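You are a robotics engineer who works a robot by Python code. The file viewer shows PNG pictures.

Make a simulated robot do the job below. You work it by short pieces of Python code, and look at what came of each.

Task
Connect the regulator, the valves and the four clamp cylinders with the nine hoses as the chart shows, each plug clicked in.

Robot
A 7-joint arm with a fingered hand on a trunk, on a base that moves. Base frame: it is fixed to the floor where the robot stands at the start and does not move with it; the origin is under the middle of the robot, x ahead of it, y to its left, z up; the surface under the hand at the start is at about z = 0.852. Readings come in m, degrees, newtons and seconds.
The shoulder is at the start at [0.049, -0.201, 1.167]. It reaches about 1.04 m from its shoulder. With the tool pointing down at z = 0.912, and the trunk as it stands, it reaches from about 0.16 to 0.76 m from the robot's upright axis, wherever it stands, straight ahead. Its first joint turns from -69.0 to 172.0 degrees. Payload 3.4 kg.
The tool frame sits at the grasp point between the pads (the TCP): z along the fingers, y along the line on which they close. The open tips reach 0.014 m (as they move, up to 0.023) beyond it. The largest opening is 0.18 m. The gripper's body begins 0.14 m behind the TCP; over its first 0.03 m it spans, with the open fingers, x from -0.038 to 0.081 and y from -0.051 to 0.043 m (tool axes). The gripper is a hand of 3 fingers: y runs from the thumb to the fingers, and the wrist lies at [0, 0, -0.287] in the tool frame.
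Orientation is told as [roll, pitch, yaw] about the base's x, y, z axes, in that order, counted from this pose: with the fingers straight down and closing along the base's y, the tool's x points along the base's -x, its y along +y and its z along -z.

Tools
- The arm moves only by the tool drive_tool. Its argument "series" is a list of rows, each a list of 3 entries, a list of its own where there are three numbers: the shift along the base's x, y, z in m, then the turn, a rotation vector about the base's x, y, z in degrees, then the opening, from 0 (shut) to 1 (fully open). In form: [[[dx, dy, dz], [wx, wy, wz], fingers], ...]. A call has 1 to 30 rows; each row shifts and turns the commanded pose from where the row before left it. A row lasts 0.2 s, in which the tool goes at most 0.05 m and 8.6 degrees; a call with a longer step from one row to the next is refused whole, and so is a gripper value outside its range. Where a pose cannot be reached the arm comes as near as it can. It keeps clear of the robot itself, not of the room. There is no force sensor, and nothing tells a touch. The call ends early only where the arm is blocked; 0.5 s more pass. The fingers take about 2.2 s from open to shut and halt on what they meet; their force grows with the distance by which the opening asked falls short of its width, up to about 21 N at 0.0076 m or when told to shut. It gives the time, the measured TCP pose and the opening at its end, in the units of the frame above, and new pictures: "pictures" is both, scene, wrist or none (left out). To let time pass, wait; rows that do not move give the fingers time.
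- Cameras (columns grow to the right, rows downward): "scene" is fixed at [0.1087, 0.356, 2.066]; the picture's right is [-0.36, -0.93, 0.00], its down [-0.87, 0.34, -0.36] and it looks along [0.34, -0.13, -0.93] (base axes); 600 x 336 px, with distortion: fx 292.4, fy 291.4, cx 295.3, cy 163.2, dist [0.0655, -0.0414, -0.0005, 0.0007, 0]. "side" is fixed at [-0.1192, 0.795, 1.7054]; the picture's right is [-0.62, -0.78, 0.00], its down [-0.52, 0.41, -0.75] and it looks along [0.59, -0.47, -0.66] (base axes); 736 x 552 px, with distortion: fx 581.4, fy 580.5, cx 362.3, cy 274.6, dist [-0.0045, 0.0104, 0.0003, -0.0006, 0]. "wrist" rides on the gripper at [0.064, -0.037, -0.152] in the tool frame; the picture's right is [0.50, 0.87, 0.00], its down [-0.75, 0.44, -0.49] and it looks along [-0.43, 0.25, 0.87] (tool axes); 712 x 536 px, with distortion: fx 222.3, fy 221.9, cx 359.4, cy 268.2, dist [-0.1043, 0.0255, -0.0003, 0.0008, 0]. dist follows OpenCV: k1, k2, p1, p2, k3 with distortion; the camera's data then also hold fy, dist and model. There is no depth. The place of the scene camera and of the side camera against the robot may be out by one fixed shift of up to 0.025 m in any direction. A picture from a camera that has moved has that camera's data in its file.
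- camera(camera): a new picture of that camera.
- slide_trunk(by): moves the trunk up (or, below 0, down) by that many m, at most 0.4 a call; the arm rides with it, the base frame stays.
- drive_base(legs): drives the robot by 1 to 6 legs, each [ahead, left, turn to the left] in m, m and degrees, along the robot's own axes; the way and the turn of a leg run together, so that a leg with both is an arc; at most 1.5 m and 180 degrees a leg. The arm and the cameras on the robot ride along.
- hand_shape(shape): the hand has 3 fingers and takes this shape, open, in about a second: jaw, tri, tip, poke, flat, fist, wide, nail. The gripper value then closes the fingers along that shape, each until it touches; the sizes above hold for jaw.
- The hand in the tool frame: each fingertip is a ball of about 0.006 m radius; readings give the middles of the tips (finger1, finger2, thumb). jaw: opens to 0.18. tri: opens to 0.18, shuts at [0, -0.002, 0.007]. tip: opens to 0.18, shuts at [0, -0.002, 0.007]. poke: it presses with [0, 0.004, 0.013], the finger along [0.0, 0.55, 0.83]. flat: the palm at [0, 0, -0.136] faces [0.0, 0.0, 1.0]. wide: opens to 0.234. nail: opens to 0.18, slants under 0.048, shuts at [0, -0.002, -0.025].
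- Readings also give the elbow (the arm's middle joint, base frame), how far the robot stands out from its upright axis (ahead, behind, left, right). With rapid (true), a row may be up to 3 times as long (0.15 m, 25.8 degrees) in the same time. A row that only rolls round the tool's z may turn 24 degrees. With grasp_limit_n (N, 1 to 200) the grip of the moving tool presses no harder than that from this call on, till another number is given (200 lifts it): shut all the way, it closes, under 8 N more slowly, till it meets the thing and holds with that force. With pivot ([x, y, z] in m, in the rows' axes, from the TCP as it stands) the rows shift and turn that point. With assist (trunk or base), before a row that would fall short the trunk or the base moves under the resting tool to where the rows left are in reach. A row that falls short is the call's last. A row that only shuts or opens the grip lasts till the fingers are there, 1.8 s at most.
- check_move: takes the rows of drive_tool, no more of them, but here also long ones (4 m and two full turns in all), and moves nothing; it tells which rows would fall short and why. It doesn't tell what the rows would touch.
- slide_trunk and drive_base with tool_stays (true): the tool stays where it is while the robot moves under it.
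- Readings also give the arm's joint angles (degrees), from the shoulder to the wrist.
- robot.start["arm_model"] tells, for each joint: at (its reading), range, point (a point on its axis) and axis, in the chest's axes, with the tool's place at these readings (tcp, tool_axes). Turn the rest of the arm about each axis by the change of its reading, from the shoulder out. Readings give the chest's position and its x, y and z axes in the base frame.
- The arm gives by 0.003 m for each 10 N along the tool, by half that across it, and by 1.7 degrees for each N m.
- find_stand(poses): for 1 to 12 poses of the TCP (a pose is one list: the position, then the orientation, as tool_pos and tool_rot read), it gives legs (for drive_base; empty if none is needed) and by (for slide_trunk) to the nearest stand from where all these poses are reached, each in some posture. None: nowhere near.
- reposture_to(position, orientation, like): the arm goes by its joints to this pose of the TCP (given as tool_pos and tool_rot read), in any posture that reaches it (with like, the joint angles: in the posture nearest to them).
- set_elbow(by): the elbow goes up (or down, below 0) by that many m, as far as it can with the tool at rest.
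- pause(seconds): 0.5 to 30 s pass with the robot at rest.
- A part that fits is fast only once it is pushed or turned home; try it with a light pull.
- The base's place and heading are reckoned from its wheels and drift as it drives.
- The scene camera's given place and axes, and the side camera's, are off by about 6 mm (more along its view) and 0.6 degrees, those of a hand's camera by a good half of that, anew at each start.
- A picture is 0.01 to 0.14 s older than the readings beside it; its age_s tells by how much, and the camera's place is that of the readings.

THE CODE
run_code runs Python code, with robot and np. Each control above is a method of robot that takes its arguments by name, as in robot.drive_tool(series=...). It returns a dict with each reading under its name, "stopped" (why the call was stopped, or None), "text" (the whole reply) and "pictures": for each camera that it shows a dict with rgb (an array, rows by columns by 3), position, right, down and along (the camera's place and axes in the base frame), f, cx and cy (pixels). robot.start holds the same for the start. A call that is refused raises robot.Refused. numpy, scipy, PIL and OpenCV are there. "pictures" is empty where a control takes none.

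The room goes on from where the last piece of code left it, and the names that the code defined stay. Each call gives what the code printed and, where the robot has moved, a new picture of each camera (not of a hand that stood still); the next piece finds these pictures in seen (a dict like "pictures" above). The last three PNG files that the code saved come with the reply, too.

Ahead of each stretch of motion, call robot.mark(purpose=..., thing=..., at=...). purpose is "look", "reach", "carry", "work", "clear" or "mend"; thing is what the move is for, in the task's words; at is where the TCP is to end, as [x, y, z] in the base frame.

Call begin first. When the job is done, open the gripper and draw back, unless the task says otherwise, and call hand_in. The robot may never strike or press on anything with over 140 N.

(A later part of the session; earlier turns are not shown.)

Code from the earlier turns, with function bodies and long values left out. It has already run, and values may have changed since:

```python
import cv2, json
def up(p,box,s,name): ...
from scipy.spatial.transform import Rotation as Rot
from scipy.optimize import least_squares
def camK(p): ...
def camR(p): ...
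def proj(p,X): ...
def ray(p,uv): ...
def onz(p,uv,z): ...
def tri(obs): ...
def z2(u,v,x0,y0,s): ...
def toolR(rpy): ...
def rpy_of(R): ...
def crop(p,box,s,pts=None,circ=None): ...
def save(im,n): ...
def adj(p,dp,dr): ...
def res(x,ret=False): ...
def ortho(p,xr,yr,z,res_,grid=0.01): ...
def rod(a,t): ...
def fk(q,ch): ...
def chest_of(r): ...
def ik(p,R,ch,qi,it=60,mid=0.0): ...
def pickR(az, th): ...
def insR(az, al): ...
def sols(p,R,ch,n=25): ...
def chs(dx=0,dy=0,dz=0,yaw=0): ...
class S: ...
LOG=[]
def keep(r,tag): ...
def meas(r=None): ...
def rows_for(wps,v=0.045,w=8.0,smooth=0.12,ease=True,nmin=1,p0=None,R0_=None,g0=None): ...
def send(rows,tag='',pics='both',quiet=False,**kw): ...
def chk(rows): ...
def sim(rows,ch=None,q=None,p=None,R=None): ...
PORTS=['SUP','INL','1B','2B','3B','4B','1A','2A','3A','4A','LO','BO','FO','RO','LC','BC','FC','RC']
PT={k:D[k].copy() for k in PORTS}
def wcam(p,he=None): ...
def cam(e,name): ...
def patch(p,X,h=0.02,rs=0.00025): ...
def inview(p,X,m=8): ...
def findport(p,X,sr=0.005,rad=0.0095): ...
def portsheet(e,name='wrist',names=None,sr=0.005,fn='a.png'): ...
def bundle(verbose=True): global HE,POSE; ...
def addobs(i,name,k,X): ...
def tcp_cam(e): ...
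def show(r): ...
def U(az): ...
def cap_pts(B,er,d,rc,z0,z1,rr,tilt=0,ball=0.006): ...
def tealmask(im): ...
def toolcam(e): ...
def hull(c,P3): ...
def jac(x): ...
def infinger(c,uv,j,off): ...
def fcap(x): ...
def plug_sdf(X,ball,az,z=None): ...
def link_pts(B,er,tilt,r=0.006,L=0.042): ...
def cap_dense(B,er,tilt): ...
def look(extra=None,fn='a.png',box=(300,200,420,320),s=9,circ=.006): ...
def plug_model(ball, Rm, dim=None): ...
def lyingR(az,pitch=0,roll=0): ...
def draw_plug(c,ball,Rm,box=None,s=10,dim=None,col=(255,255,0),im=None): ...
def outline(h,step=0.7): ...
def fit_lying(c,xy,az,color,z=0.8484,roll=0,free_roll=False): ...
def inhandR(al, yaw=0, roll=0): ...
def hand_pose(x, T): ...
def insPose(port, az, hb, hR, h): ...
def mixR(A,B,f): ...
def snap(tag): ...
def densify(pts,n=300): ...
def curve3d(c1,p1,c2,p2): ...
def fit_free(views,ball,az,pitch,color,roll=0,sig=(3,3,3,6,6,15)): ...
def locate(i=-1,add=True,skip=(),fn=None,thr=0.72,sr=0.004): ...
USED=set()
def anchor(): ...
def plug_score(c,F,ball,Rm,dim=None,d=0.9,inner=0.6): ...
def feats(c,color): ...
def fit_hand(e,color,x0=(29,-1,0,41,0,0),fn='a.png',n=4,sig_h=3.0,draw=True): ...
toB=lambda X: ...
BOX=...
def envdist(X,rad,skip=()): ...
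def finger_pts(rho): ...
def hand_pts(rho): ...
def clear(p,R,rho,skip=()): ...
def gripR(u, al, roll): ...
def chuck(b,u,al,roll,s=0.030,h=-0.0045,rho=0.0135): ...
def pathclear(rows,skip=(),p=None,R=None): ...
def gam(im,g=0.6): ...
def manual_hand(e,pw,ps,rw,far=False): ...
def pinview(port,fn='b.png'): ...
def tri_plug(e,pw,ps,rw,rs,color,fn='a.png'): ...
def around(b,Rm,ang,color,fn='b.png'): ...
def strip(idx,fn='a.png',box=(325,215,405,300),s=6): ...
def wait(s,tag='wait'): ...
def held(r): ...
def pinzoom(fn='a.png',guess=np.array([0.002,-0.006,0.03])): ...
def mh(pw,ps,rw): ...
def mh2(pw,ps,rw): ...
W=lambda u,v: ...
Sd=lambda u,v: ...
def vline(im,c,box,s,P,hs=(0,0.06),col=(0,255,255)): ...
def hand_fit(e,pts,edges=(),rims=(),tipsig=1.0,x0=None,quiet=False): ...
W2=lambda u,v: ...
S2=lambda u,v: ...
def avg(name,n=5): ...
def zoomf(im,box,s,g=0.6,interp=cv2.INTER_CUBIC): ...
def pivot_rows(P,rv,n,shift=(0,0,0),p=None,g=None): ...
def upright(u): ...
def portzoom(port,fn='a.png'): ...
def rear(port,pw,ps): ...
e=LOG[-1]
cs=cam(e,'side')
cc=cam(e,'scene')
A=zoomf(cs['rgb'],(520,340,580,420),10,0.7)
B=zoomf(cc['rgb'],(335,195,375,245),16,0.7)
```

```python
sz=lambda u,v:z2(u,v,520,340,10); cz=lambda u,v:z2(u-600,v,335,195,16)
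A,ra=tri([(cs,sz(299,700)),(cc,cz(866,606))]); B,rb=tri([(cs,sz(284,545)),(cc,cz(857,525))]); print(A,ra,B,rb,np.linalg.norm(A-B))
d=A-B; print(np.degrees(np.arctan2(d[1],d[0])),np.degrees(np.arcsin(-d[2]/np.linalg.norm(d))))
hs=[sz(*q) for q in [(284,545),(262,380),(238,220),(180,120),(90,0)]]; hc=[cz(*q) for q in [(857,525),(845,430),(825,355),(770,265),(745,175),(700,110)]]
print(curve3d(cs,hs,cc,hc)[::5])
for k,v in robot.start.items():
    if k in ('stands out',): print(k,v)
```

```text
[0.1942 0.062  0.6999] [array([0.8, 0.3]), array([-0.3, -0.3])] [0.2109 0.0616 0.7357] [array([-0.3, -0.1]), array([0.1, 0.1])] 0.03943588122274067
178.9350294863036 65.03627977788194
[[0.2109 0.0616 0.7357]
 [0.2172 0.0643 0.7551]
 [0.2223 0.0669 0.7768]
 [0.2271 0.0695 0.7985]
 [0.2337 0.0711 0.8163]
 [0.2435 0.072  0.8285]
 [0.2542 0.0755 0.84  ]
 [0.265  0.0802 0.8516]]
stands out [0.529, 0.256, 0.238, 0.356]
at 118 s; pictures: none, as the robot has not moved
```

```python
ODO=[np.eye(3),np.zeros(3)]
def fixpic(w,T=None):
    Rm,t=T or ODO; q=dict(w); q['position']=Rm@np.array(w['position'])+t
    for k in ('right','down','along'): q[k]=Rm@np.array(w[k])
    return q
def keep(r,tag):
    if r['pictures']:
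        pics=dict(r['pictures'])
        if 'wrist' in pics: pics['wrist']=fixpic(pics['wrist'])
        LOG.append(dict(tag=tag,r={k:v for k,v in r.items() if k not in('pictures','text')},pics=pics))
def snap(tag):
    pics={}
    for n in ('side','scene','wrist'): pics.update(robot.camera(camera=n)['pictures'])
    pics['wrist']=fixpic(pics['wrist'])
    LOG.append(dict(tag=tag,r={k:v for k,v in S.r.items() if k not in('pictures','text')},pics=pics)); return LOG[-1]
def meas(r=None):
    r=r or S.r; return ODO[0]@np.array(r['tool_pos'])+ODO[1],ODO[0]@toolR(r['tool_rot'])
def chest_of(r): return ODO[0]@np.array(r['chest position'])+ODO[1],ODO[0]@np.array(r['chest axes']).T
def show(r):
    p,R=meas(r)
    print('t %.1f stop %s pos %s err %s rot %s w %.4f'%(r['t'],r['stopped'],p,((p-S.p)*1e3).round(1),np.degrees(Rot.from_matrix(R@S.R.T).as_rotvec()).round(1),r['gripper_width']),'q',np.round(r['joint angles']).astype(int).tolist(),'tips',(np.array(r['fingertips'])*1e3).round(1).tolist())
def send(rows,tag='',pics='both',quiet=False,**kw):
    for i in range(0,len(rows),30):
        part=rows[i:i+30]; last=i+30>=len(rows)
        cmd=[[(ODO[0].T@np.array(d,float)).tolist(),(ODO[0].T@np.array(w,float)).tolist(),float(g)] for d,w,g in part]
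        r=robot.drive_tool(series=cmd,**(dict(pictures=pics) if last and pics else {}),**kw)
        for d,wv,g in part:
            S.p=S.p+np.array(d); S.R=Rot.from_rotvec(np.radians(wv)).as_matrix()@S.R; S.g=g
        S.r=r
        if r['stopped']:
            print('STOPPED',r['text'][:600]); show(r); S.p,S.R=meas(r); snap(tag); return r
    if pics=='both' and 'side' not in r['pictures']:
        r['pictures'].update(robot.camera(camera='side')['pictures'])
    keep(r,tag)
    if not quiet: show(r)
    return r
def drive(leg,tag='drive',**kw):
    r=robot.drive_base(legs=[leg] if np.ndim(leg)==1 else leg,**kw); S.r=r; S.p,S.R=meas(r); snap(tag); show(r); print('  base',r['robot x, y, heading'],r['stopped']); return r
def relocate(sr=0.009,upd=True):
    # planar correction of the odometry from the ports seen by the wrist camera
    e=LOG[-1]; c=cam(e,'wrist'); names=[k for k in PORTS if k not in USED and np.linalg.norm(PT[k]-c['position'])<0.5]
    o=portsheet(e,names=names,sr=sr,fn=None); o={k:v for k,v in o.items() if v[1]>0.72 and np.abs(v[2]).max()<sr*0.95 and inview(c,PT[k],22)}
    print('  offsets',{k:(v[2][:2]*1e3).round(1).tolist() for k,v in o.items()})
    if len(o)<3: print('  too few'); return
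    ks=list(o); uv=np.array([o[k][0] for k in ks]); X=np.array([PT[k] for k in ks])
    f=lambda x:np.r_[((proj(adj(c,x[:3],x[3:]),X)-uv)/0.3).ravel(),x[:3]/[0.01,0.01,0.001],x[3:]/[0.002,0.002,0.015]]
    s_=least_squares(f,np.zeros(6),loss='cauchy',f_scale=2,x_scale=0.001); x=s_.x; print('  relocate',(x[:3]*1e3).round(1),np.degrees(x[3:]).round(2),'res',(np.abs(s_.fun[:-6]).reshape(-1,2).max(1)*0.3).round(1))
    if upd:
        Rz=Rot.from_rotvec([0,0,x[5]]).as_matrix(); t=c['position']+[x[0],x[1],0]-Rz@c['position']
        e['pics']['wrist']=fixpic(e['pics']['wrist'],(Rz,t)); ODO[1]=Rz@ODO[1]+t; ODO[0]=Rz@ODO[0]; S.p=Rz@S.p+t; S.R=Rz@S.R
GAP={'12':np.array([0,1.,0]),'T2':np.array([-0.866,-0.5,0]),'T1':np.array([0.866,-0.5,0])}
def cageR(u,ex,al,gap):
    # plug along u; the hose leaves toward ex through the named gap; al between plug and fingers
    u=np.array(u,float)/np.linalg.norm(u); ex=np.array(ex,float); ex=ex-u*(ex@u); ex/=np.linalg.norm(ex); a=np.radians(al)
    z=u*np.cos(a)+ex*np.sin(a); g=ex*np.cos(a)-u*np.sin(a); G=GAP[gap]/np.linalg.norm(GAP[gap])
    return np.c_[g,np.cross(z,g),z]@np.c_[G,np.cross([0,0,1.],G),[0,0,1.]].T
def cage(b,u,ex,al,gap,s=0.043):
    R=cageR(u,ex,al,gap); return b-s*np.array(u)-R@np.array([0,0,0.007]),R
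bh=np.array([0.1945,0.062,0.699]); uh=np.array([-0.39,0,-0.92])
pc,Rc=cage(bh,uh,[1,0.15,0],31,'T2'); print(pc,Rc.round(2),clear(pc,Rc,0.024))
for dx,dy in ((-0.13,0.12),(-0.16,0.12),(-0.1,0.15)):
    print(dx,dy,[(round(m),q.round(0).tolist()) for m,q,el in sols(pc,Rc,chs(dx,dy))[:3]])
    print('   2B',[(round(m),q.round(0).tolist()) for m,q,el in sols(PT['2B']+[0,0,0.04],pickR(150,0),chs(dx,dy))[:2]])
```

```text
[0.2103 0.0614 0.7455] [[-0.77 -0.62  0.13]
 [-0.61  0.79  0.08]
 [-0.16 -0.02 -0.99]] (np.float64(0.0056022636486441416), 'table', 64)
-0.13 0.12 [(13, [73.0, 43.0, -89.0, 131.0, -120.0, 85.0, 141.0])]
   2B [(27, [108.0, 12.0, -108.0, 46.0, -71.0, 88.0, -118.0]), (27, [107.0, 15.0, -99.0, 70.0, 103.0, -88.0, 85.0])]
-0.16 0.12 [(17, [72.0, 43.0, -87.0, 127.0, -118.0, 84.0, 136.0]), (0, [40.0, 38.0, -69.0, 144.0, 42.0, -106.0, -41.0])]
   2B [(25, [106.0, 10.0, -98.0, 59.0, 102.0, -90.0, 78.0]), (23, [104.0, 7.0, -99.0, 33.0, -79.0, 92.0, -125.0])]
-0.1 0.15 [(6, [70.0, 49.0, -88.0, 138.0, -122.0, 86.0, 140.0])]
   2B [(28, [109.0, 22.0, -100.0, 82.0, 103.0, -87.0, 88.0]), (26, [107.0, 20.0, -102.0, 58.0, -76.0, 89.0, -113.0])]
at 118 s; pictures: none, as the robot has not moved
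```

```python
robot.mark(purpose='clear',thing='black hose at 1B',at=[0.585,0.145,1.02])
rows=[[[0,0,-0.002],[0,0,0],0.14],[[0.002,-0.005,0.002],[0,0,0],0.24],[[0.003,-0.006,0.006],[0,0,0],0.26],[[0.003,-0.001,0.02],[0,0,0],0.26],[[0.0,0,0.03],[0,0,0],0.26],[[0,0,0.015],[0,0,0],0.26]]
r=send(rows,'clear 1B')
portzoom_e=LOG[-1]; locate(); portzoom('1B')
robot.mark(purpose='reach',thing='free plug of black hose 1B',at=[0.21,0.06,0.745])
drive([-0.16,0.12,0]); relocate(); locate()
print(LOG[-1]['pics']['side']['position'],LOG[-2]['pics']['side']['position'])
```

```text
t 119.3 stop None pos [0.5838 0.1418 1.0218] err [-4.  -1.1 -2.4] rot [-0.   0.1  0.3] w 0.0474 q [120, 0, -113, 57, -53, 87, 80] tips [[25.9, 14.4, 6.8], [-26.0, 15.1, 6.9], [-0.3, -29.1, 7.0]]
  located with ['2B', '3B', '2A', '3A', 'FO', 'BC', 'FC'] res 0.19 tcp-S.p [-1.8 -1.4 -1.5] rot [0.15 0.03 0.2 ]
  tips-port [[-19.9, -29.0, 106.7], [5.3, 16.3, 106.8], [30.8, -27.9, 103.5]]
t 121.5 stop None pos [0.4251 0.2616 1.0224] err [0. 0. 0.] rot [0. 0. 0.] w 0.0474 q [120, -1, -113, 56, -53, 87, 80] tips [[25.9, 14.4, 6.8], [-26.0, 15.1, 6.9], [-0.3, -29.1, 7.0]]
  base [-0.1634, 0.1171, 0.1] None
  offsets {'SUP': [-1.0, -0.7], 'INL': [-0.7, -1.2], '1A': [-0.5, -1.2], 'BO': [-0.6, -1.3], 'LC': [-0.6, -1.8], 'BC': [-0.5, -1.7]}
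  relocate [0.6 1.4 0.1] [-0.    0.03 -0.14] res [0.2 0.1 0.  0.1 0.1 0. ]
  located with ['SUP', 'INL', '1A', 'BO', 'LC', 'BC'] res 0.22 tcp-S.p [ 0.  -0.2  0.2] rot [-0.11 -0.06 -0.22]
[-0.1192  0.795   1.7054] [-0.1192  0.795   1.7054]
at 122 s; pictures: scene, wrist, side, a.png
```

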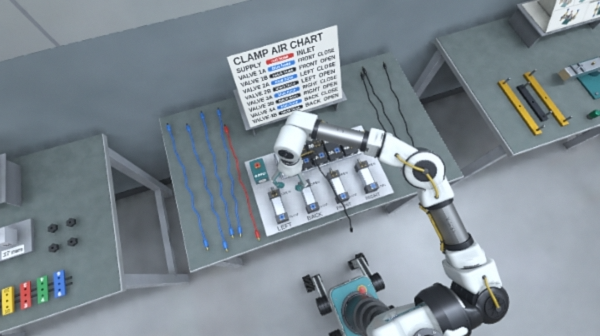

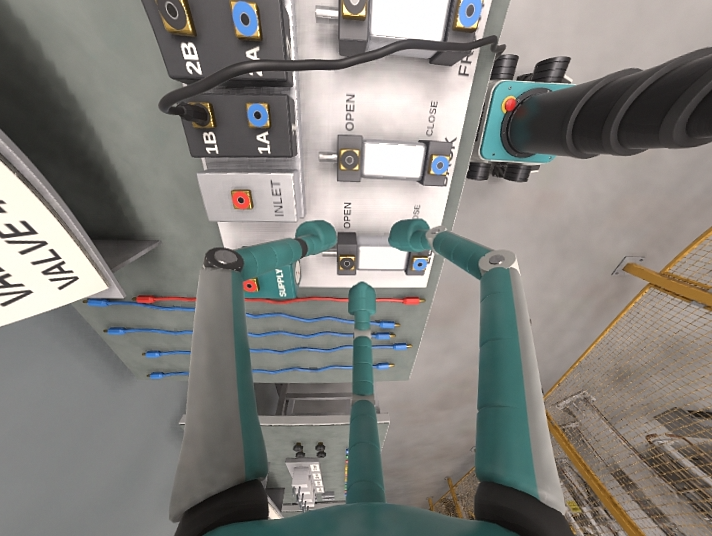

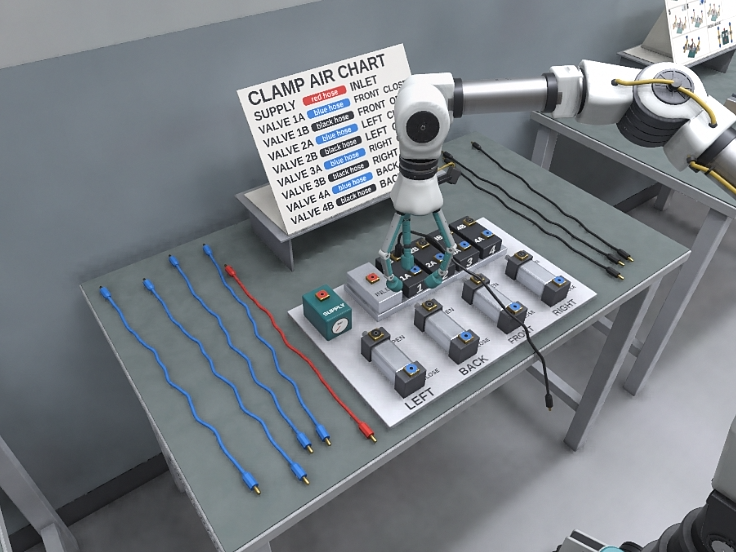

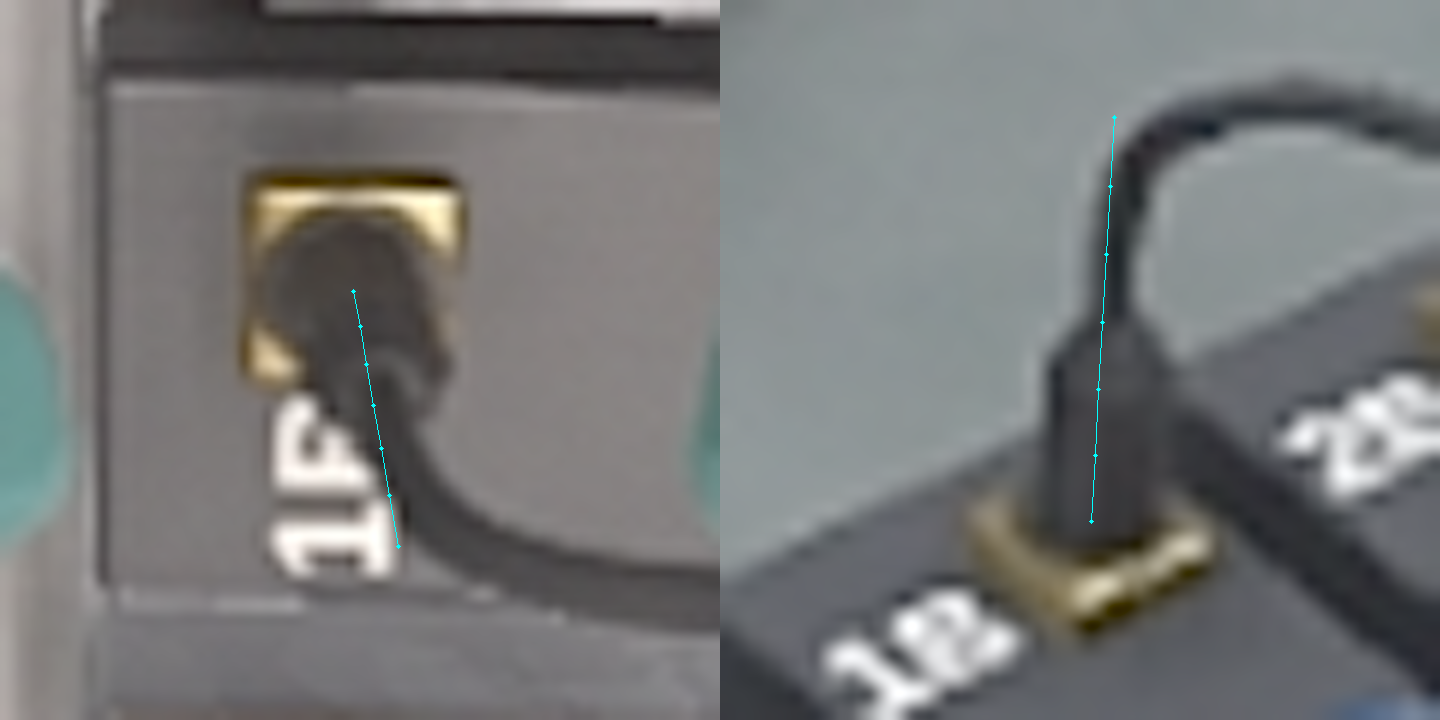

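```python
pre=pc+[-0.022,-0.002,0.022]
rows=rows_for([([0.25,0.12,1.0],mixR(S.R,Rc,0.7),0.24),([0.18,0.062,0.90],Rc,0.22),(pre,Rc,0.2,0.035)])
pathclear(rows); sim(rows); o=robot.check_move(series=rows); print(o['text'][:200])
if 'every row' in o['text']:
    r=send(rows,'pre hang k1')
    e=LOG[-1]; e['cam']=cam(e,'wrist'); e['tcp']=tcp_cam(e)
def zoomat(P,fn='a.png',hw=(30,20),s=(12,18),g=0.7):
    e=LOG[-1]; out=[]; S.bx=[]
    for c,h_,s_ in ((e.get('cam') or cam(e,'wrist'),hw[0],s[0]),(cam(e,'side'),hw[1],s[1])):
        m=proj(c,np.array(P))[0].astype(int); b_=(int(m[0]-h_),int(m[1]-h_),int(m[0]+h_),int(m[1]+h_)); S.bx.append((b_[0],b_[1],s_)); out.append(zoomf(c['rgb'],b_,s_,g))
    save(np.hstack(out),fn)
zoomat(bh-0.03*uh,hw=(45,30),s=(8,12))
```

```text
least clearance 27.5 mm ('table', 64) row 12 of 13
sim n 13 q [ 107.   34. -122.  131. -109.   61.  152.] worst 0.0001 margin 9 elbow [ 0.22 -0.27  1.22]
every row is in reach
fingertips at the last pose, as now bent (base frame): [[0.16, 0.056, 0.756], [0.199, 0.087, 0.764], [0.207, 0.036, 0.761]]
t 124.6 stop None pos [0.1889 0.0607 0.7679] err [0.6 1.3 0.4] rot [-0.1  0.2  0.1] w 0.0366 q [107, 33, -121, 131, -109, 62, 154] tips [[21.0, 11.2, 7.0], [-20.1, 11.5, 7.2], [0.5, -24.5, 7.3]]
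at 125 s; pictures: scene, wrist, side, a.png
```

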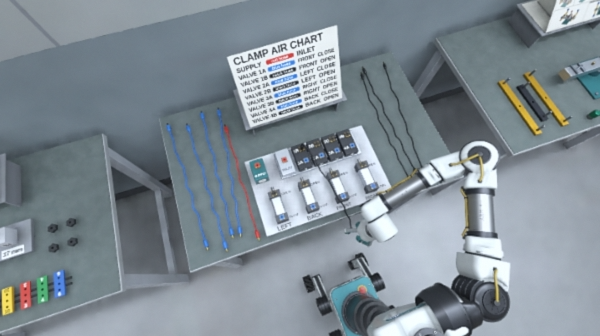

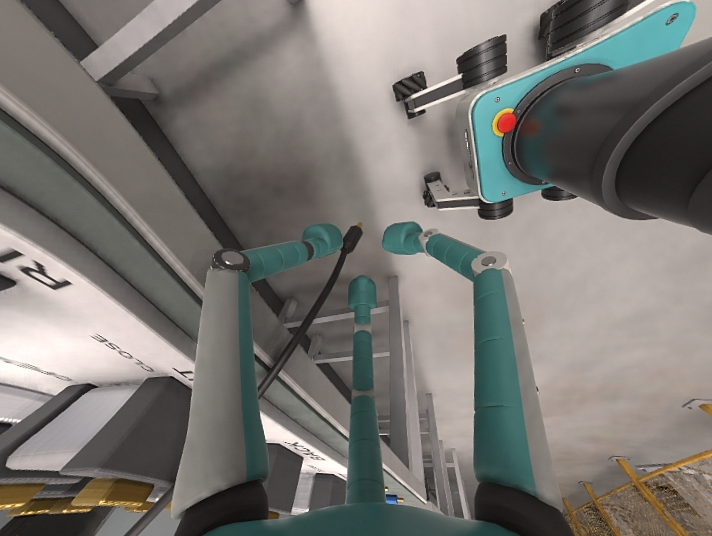

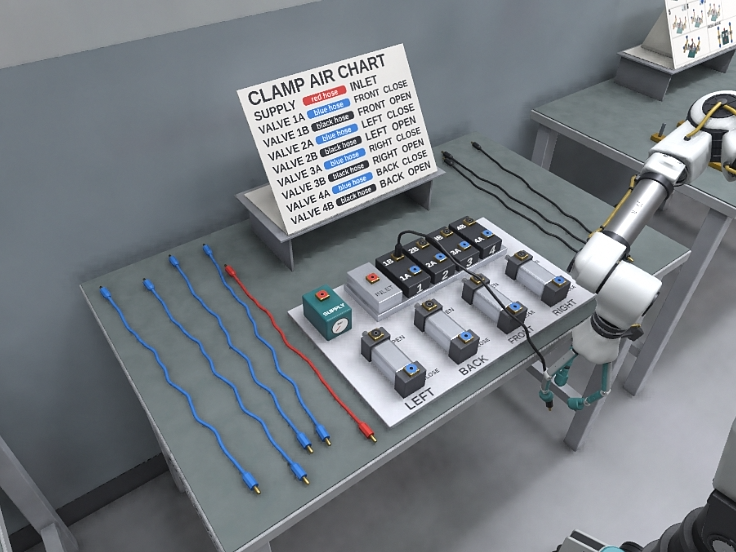

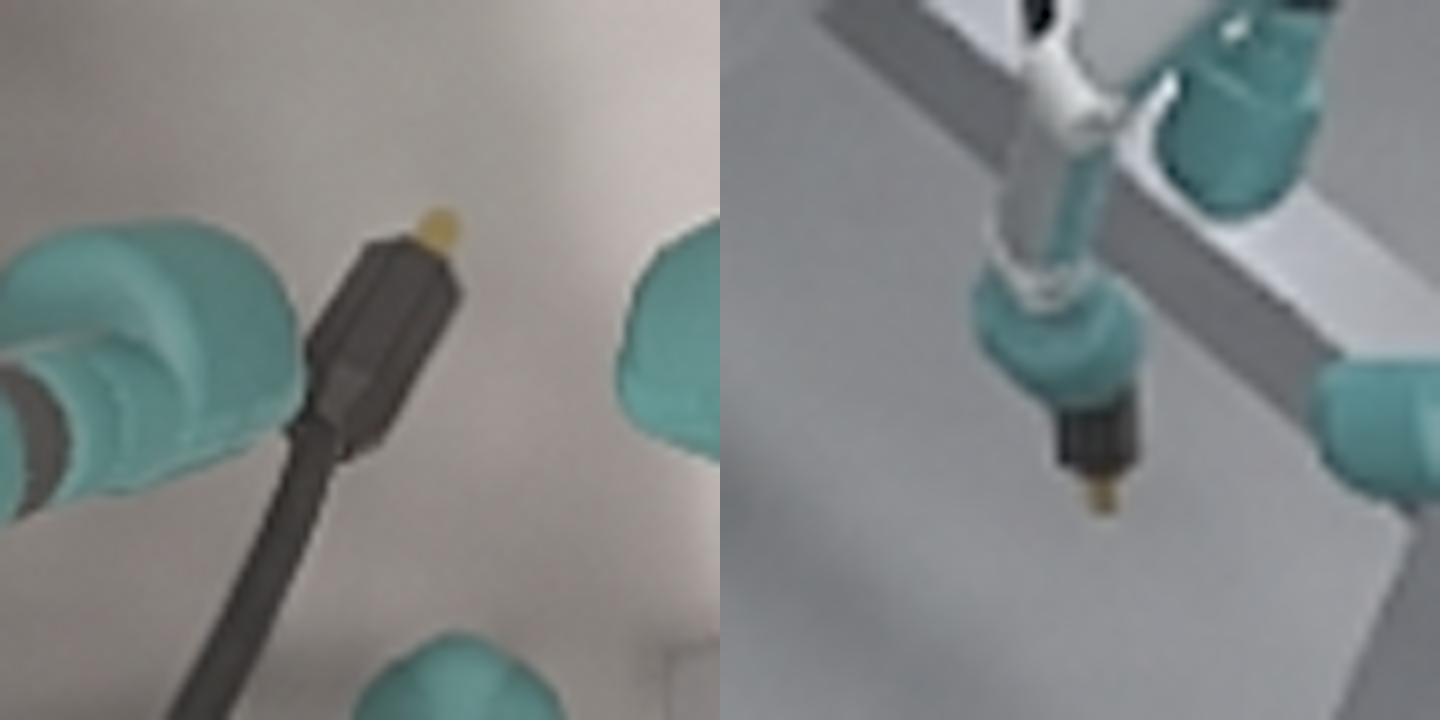

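```python
def plug2(pw,ps,rw,show_=True):
    # ball from both cameras, rear from the wrist ray and the plug's length
    e=LOG[-1]; cw=e.get('cam') or cam(e,'wrist'); cs=cam(e,'side')
    A,ra=tri([(cw,W2(*pw)),(cs,S2(*ps))]); dw=ray(cw,W2(*pw))[0]; A=cw['position']+dw*((A-cw['position'])@dw)
    d=ray(cw,W2(*rw))[0]; o=cw['position']-A; bq=o@d; B=cw['position']+d*(-bq-np.sqrt(max(bq*bq-(o@o-0.042**2),0))); u=(A-B)/np.linalg.norm(A-B)
    print('  ball',A,np.round(ra,1).tolist(),'u',u.round(3),'az %.0f pitch %.0f'%(np.degrees(np.arctan2(u[1],u[0])),np.degrees(np.arcsin(-u[2]))))
    return A,u
bh,uh=plug2((441,227),(1102,500),(315,440))
pc,Rc2=cage(bh,uh,[1,0.15,0],31,'T2'); print(pc,np.degrees(Rot.from_matrix(Rc2@Rc.T).as_rotvec()),clear(pc,Rc2,0.02))
print(np.degrees(np.arccos(Rc[:,2]@uh)))
```

```text
ball [0.1986 0.06   0.6973] [[0.6, -0.3], [-0.2, -0.3]] u [-0.308 -0.086 -0.948] az -164 pitch 71
[0.2103 0.0638 0.7448] [-5.3126 -5.0701 -0.0438] (np.float64(0.013547900150456552), 'table', 58)
27.424317400626617
at 125 s; pictures: none, as the robot has not moved
```

```python
pc=bh-0.0425*uh-Rc@np.array([0,0,0.007])
robot.mark(purpose='reach',thing='free plug of black hose 1B',at=pc.tolist())
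rows=rows_for([(pc+[-0.006,0,0.002],Rc,0.18,0.015),(pc,Rc,0.13,0.006)])+[[[0,0,0],[0,0,0],0.12],[[0,0,0],[0,0,0],0.025],[[0,0,0],[0,0,0],0.025]]
pathclear(rows)
r=send(rows,'cage k1b')
e=LOG[-1]; e['cam']=cam(e,'wrist'); e['tcp']=tcp_cam(e)
zoomat(bh-0.025*uh,hw=(36,24),s=(10,15))
```

```text
least clearance 7.0 mm ('table', 64) row 3 of 7
t 127.1 stop None pos [0.2122 0.0643 0.7446] err [1.4 1.2 0.1] rot [-0.   0.1  0.1] w 0.0068 q [105, 32, -122, 126, -110, 60, 150] tips [[7.0, 3.5, 6.2], [-8.2, 4.2, 7.4], [-0.2, -8.5, 7.9]]
at 127 s; pictures: scene, wrist, side, a.png
```

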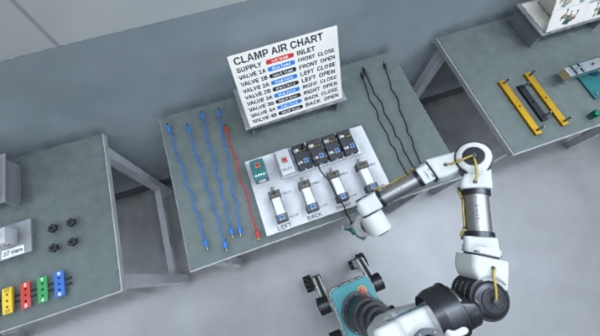

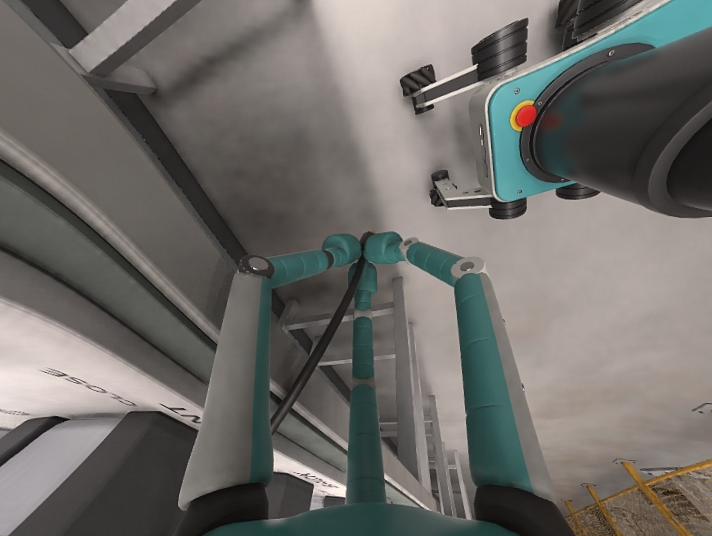

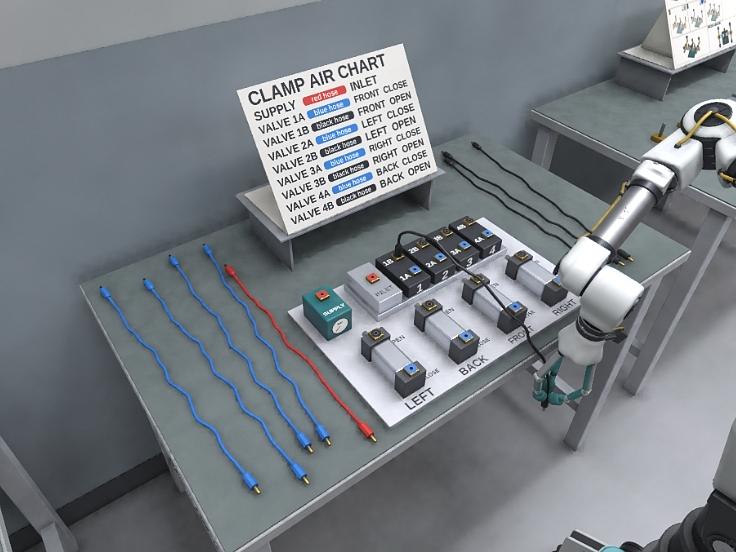

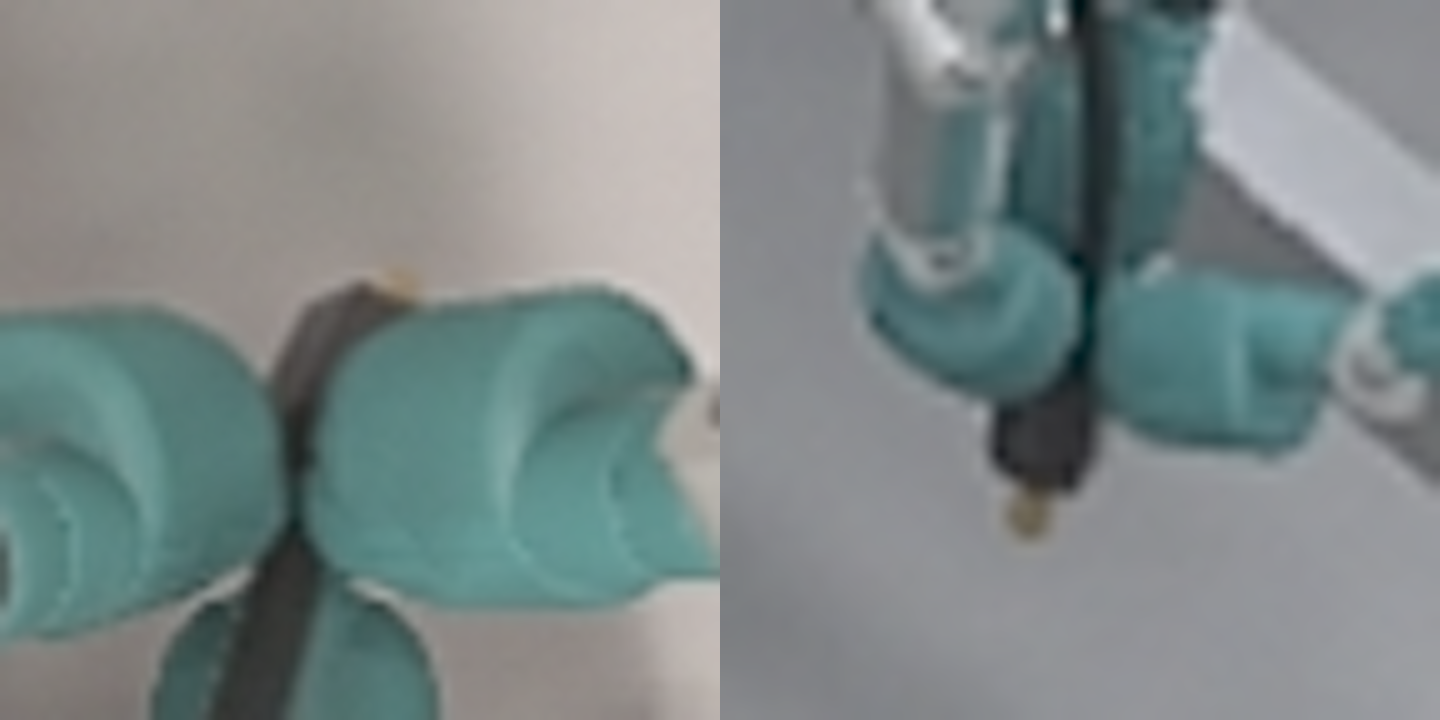

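```python
def pin(pw,ps=None,port=None,L=None):
    e=LOG[-1]; cw=e['cam']; p,R=e['tcp']; T=np.array(e['r']['fingertips']); c0=T.mean(0)*[0.5,0.5,1]
    dw=ray(cw,W2(*pw))[0] if pw is not None else None
    if pw is not None and ps is not None:
        A,ra=tri([(cw,W2(*pw)),(cam(e,'side'),S2(*ps))]); A=cw['position']+dw*((A-cw['position'])@dw)
    else:
        c_,px=(cw,W2(*pw)) if pw is not None else (cam(e,'side'),S2(*ps)); d=ray(c_,px)[0]; o=c_['position']-(p+R@c0); bq=o@d
        A=c_['position']+d*(-bq+np.sqrt(max(bq*bq-(o@o-(L or S.L)**2),0))); ra=0
    S.hb=R.T@(A-p); v=S.hb-c0; S.L=np.linalg.norm(v); S.hu=v/S.L
    print('  hb',(S.hb*1e3).round(1),'L %.1f'%(S.L*1e3),'hu',S.hu.round(3),'alpha %.1f'%np.degrees(np.arccos(S.hu[2])),'res',np.round(ra,1).tolist(),'axis',(R@S.hu).round(3),('ball-port %s'%((A-PT[port])*1e3).round(1)) if port else '')
    return A
def over(port,az,h,hu=None,hb=None):
    # hand pose with the held plug upright, its ball h above the port, thumb toward az
    hu=S.hu if hu is None else np.array(hu); hb=S.hb if hb is None else np.array(hb); t=np.array([0,-1.,0]); t=t-hu*(t@hu); t/=np.linalg.norm(t)
    return insPose(PT[port] if isinstance(port,str) else port,az,hb,np.c_[hu,np.cross(t,hu),t],h)
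pin((398,287),(1028,518))
def yawR(R,a): return Rot.from_euler('z',a,degrees=True).as_matrix()@R
pI,RI=over('FO',110,0.02)
Ra=over('FO',-25,0)[1]; Rb=over('FO',25,0)[1]; Rd=over('FO',75,0)[1]
wp=[([0.185,0.06,0.84],mixR(Rc,Ra,0.3),None),([0.185,0.03,0.95],Ra),([0.27,-0.02,1.0],Rb),([0.38,0.0,1.0],Rd),(pI+[0,0,0.012],RI),(pI,RI,None,0.012)]
rows=rows_for(wp); pathclear(rows); sim(rows); o=robot.check_move(series=rows); print(o['text'][:200])
```

```text
hb [10.   6.4 50.7] L 45.2 hu [0.227 0.143 0.963] alpha 15.6 res [[0.3, -0.2], [-0.1, -0.1]] axis [-0.135  0.055 -0.989] 
  least clearance 13.5 mm ('table', 64) row 0 of 24
sim n 24 q [ 108.   22. -102.   62.  -64.   99.  -71.] worst 0.0 margin 4 elbow [ 0.25 -0.19  1.24]
every row is in reach
fingertips at the last pose, as now bent (base frame): [[0.435, 0.069, 0.97], [0.422, 0.064, 0.973], [0.425, 0.078, 0.973]]
at 127 s; pictures: scene, wrist, side
```

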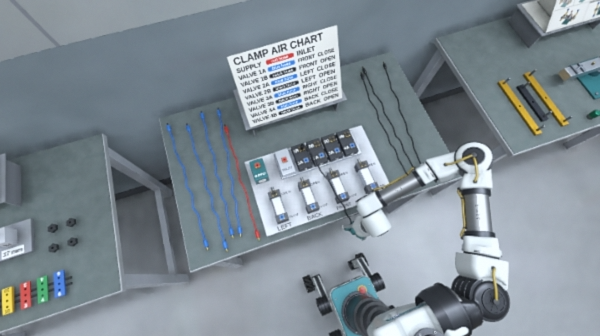

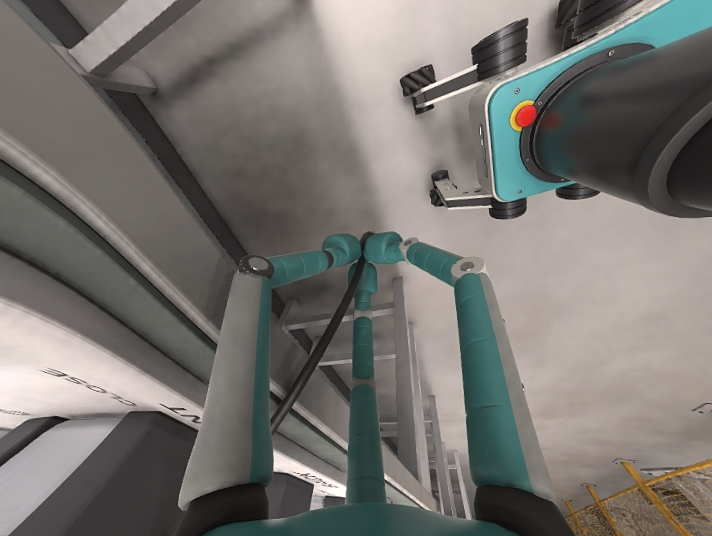

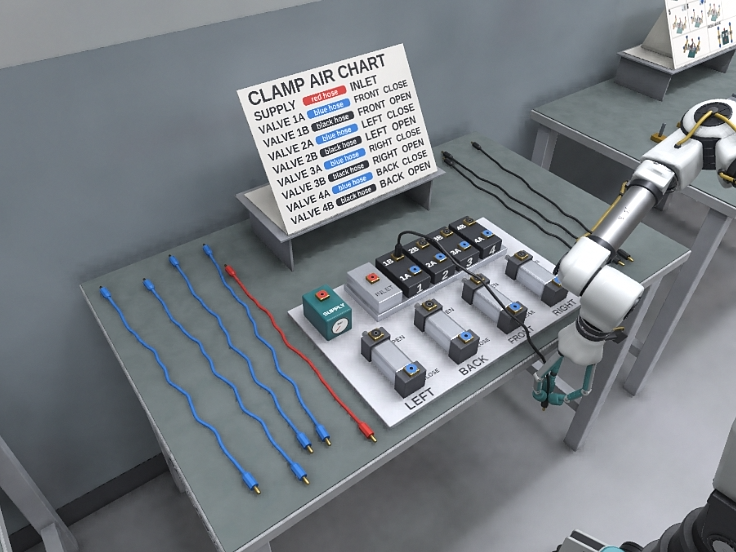

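```python
robot.mark(purpose='carry',thing='plug of black hose to FRONT OPEN',at=pI.tolist())
r=send(rows+[[[0,0,0],[0,0,0],S.g]],'above FO')
def pz(port,fn='a.png',g=0.7):
    e=LOG[-1]; p,R=e['tcp']; ball=p+R@S.hb; out=[]; S.bx=[]
    for c,hw,s_ in ((e['cam'],24,15),(cam(e,'side'),18,20)):
        m=proj(c,ball*0.6+0.4*(p+R@[0,0,0.02]))[0].astype(int); b_=(int(m[0]-hw),int(m[1]-hw),int(m[0]+hw),int(m[1]+hw)); S.bx.append((b_[0],b_[1],s_))
        im=zoomf(c['rgb'],b_,s_,g)
        if port is not None:
            q=np.round((proj(c,PT[port])[0]+.5-b_[:2])*s_-.5).astype(int); cv2.drawMarker(im,tuple(int(v) for v in q),(255,0,255),cv2.MARKER_CROSS,10,1)
        q=np.round((proj(c,ball)[0]+.5-b_[:2])*s_-.5).astype(int); rr=int(0.003*c['f']/((ball-c['position'])@c['along'])*s_); cv2.circle(im,tuple(int(v) for v in q),rr,(0,255,0),1)
        out.append(im); print('  predicted ball px',q+[720*(len(out)-1),0],end='')
    print(); save(np.hstack(out),fn)
locate(); pz('FO')
```

```text
t 133.4 stop None pos [0.4303 0.0725 0.9793] err [0.8 1.6 1. ] rot [ 0.  -0.2 -0.5] w 0.0039 q [110, 22, -104, 64, -62, 98, -70] tips [[8.3, 5.4, 7.5], [-8.5, 4.8, 7.2], [0.6, -6.8, 7.2]]
  located with ['2B', '3B', '4B', '1A', '2A', '3A', '4A', 'BO', 'FO', 'RO', 'LC', 'BC'] res 0.15 tcp-S.p [ 0.1 -0.3  0.8] rot [-0.08 -0.08 -0.47]
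  predicted ball px [432 266]  predicted ball px [1064  460]
at 134 s; pictures: scene, wrist, side, a.png
```

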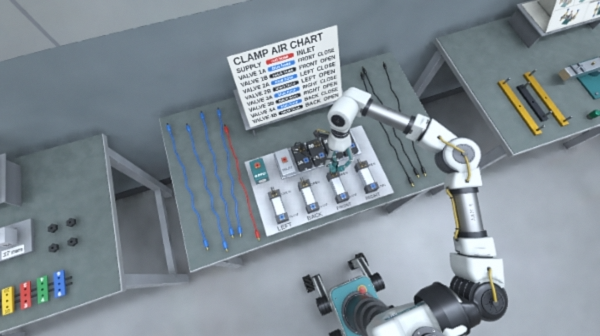

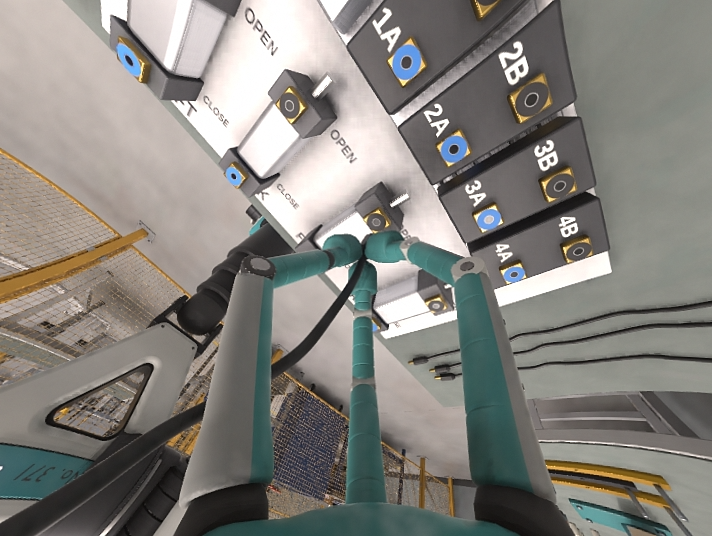

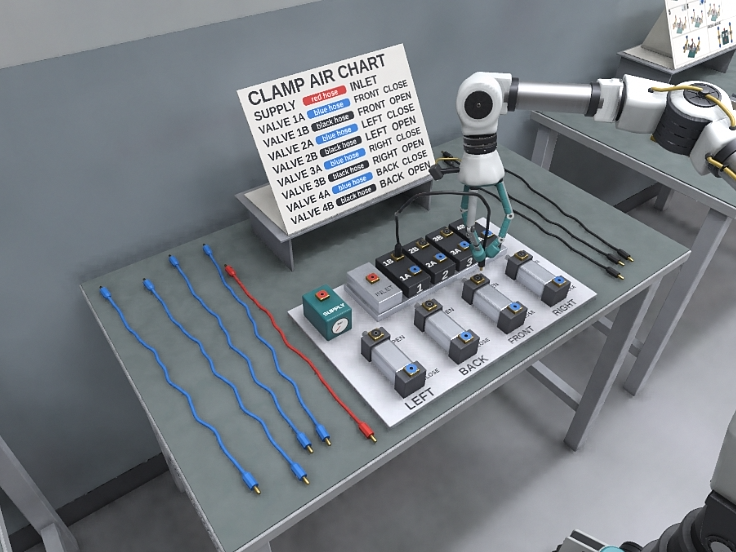

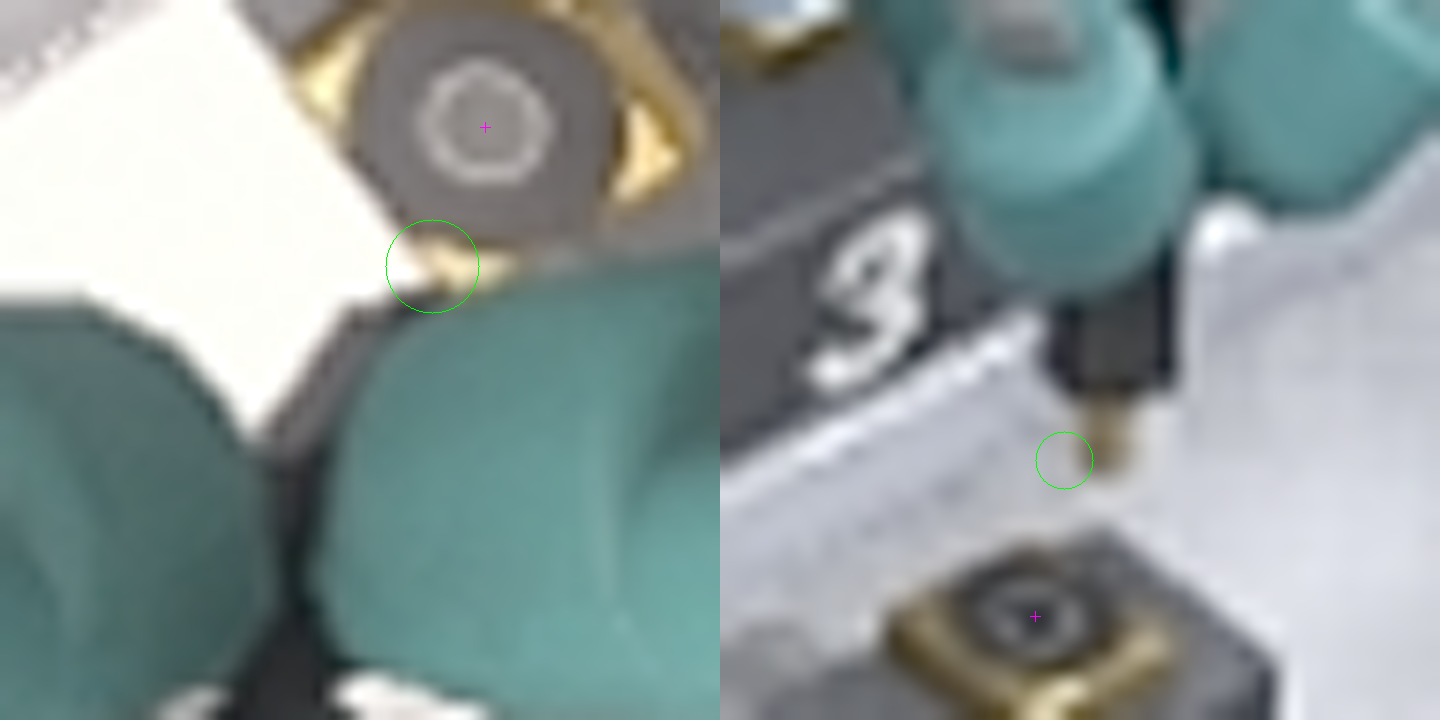

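```python
def pin3(port,ps=None,wedge=(),wrim=(),pw=None,sface=None,Lp=None):
    # the held plug: its axis runs through the middle of the fingertips
    e=LOG[-1]; cw=e['cam']; cs=cam(e,'side'); p,R=e['tcp']; T=np.array(e['r']['fingertips']); c0=T.mean(0)*[0.5,0.5,0.5]+[0,0,0.0035]
    def f(x):
        hb=x[:3]*1e-3; c=c0+np.r_[x[3:5],0]*1e-3; hu=(hb-c)/np.linalg.norm(hb-c); B=p+R@hb; u=R@hu; o=list(x[3:5]/0.6)+[(np.linalg.norm(hb-c)-(Lp or S.L))/0.0012]
        if ps is not None: o+=list((proj(cs,B)[0]-S2(*ps))/[0.2,0.45])
        if sface is not None: o+=list((proj(cs,B-0.012*u)[0]-S2(*sface))/[0.2,0.8])
        if pw is not None: o+=list((proj(cw,B)[0]-W2(*pw))/0.4)
        for px in wedge:
            d=ray(cw,W2(*px))[0]; nn=np.cross(d,u); nn/=np.linalg.norm(nn); o.append((abs((cw['position']-B)@nn)*1e3-6.87)/0.4)
        for px in wrim:
            d=ray(cw,W2(*px))[0]; O=B-u*0.012; X=cw['position']+d*((O-cw['position'])@u)/(d@u); o.append((np.linalg.norm(X-O)*1e3-6.9)/0.45)
        return np.array(o)
    s_=least_squares(f,np.r_[S.hb*1e3,0,0]); x=s_.x; S.hb=x[:3]*1e-3; v=S.hb-c0-np.r_[x[3:5],0]*1e-3; S.L=np.linalg.norm(v); S.hu=v/S.L
    sd=np.sqrt(np.diag(R@np.linalg.inv(s_.jac.T@s_.jac)[:3,:3]@R.T))
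    print('  hb',(S.hb*1e3).round(1),'L %.1f alpha %.1f'%(S.L*1e3,np.degrees(np.arccos(S.hu[2]))),'axis',(R@S.hu).round(3),'ball-port',((p+R@S.hb-PT[port])*1e3).round(1) if port else '','sd',sd.round(2),'res',s_.fun.round(1).tolist())
pin3('FO',ps=(1104,448),sface=(1112,365),wedge=[(278,418),(335,328)],wrim=[(352,306),(410,296)])
pz('FO')
```

```text
hb [ 7.3 10.2 51. ] L 45.4 alpha 15.3 axis [-0.037 -0.088 -0.995] ball-port [-1.1 -5.  20.7] sd [0.44 0.42 0.7 ] res [-0.0, 0.1, 0.2, 0.1, 0.2, -0.4, -0.2, -0.3, -0.2, 0.8, -0.1]
  predicted ball px [446 298]  predicted ball px [1084  470]
at 134 s; pictures: a.png
```

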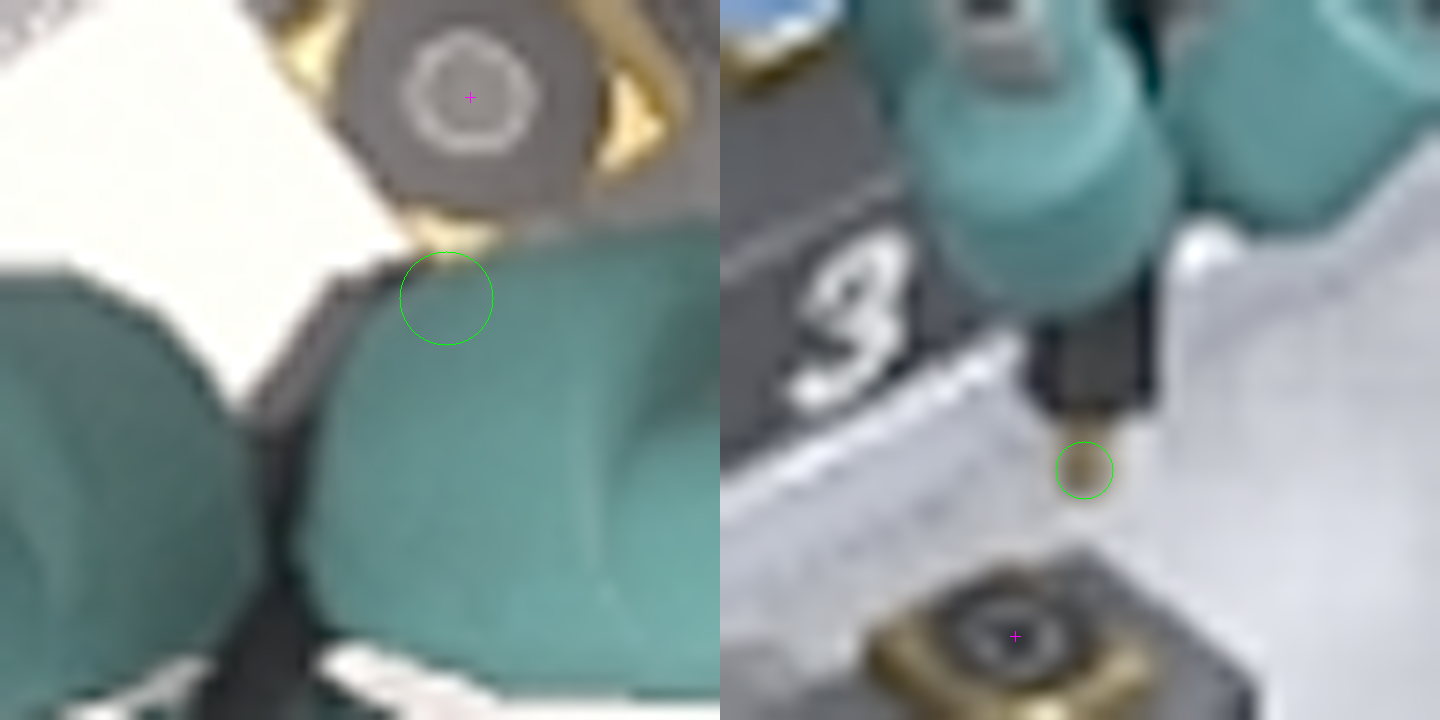

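```python
def goto_over(port,h,tag='',nmin=3,extra=(0,0,0)):
    e=LOG[-1]; p,R=e['tcp']; u=R@S.hu; dR=Rot.from_rotvec(np.radians(upright(u))) if np.hypot(*u[:2])>0.03 else Rot.identity()
    R2=dR.as_matrix()@R; p2=PT[port]+[0,0,h]+np.array(extra)-R2@S.hb; S.p=p.copy(); S.R=R.copy()
    dz=p2[2]-p[2]; rows=rows_for([(np.r_[p2[:2],p[2]+dz*0.6],R2,None,0.008),(p2,R2,None,0.005)],w=4,nmin=nmin,ease=False)
    r=send(rows,tag or 'just above '+port); locate(skip=(port,)); pz(port)
robot.mark(purpose='work',thing='plug of black hose into FRONT OPEN',at=(PT['FO']+[0,0,0.04]).tolist())
goto_over('FO',0.0055)
```

```text
t 135.2 stop None pos [0.4289 0.0723 0.9628] err [ 0.2  1.4 -1.5] rot [0.  0.1 0. ] w 0.0038 q [108, 26, -102, 69, -63, 93, -70] tips [[8.3, 5.4, 7.5], [-8.5, 4.8, 7.2], [0.6, -8.0, 8.2]]
  located with ['2B', '3B', '4B', '1A', '2A', '3A', '4A', 'BO', 'RO', 'LC', 'BC'] res 0.16 tcp-S.p [-0.9  0.5 -0.8] rot [0.01 0.23 0.01]
  predicted ball px [446 298]  predicted ball px [1086  470]
at 135 s; pictures: scene, wrist, side, a.png
```

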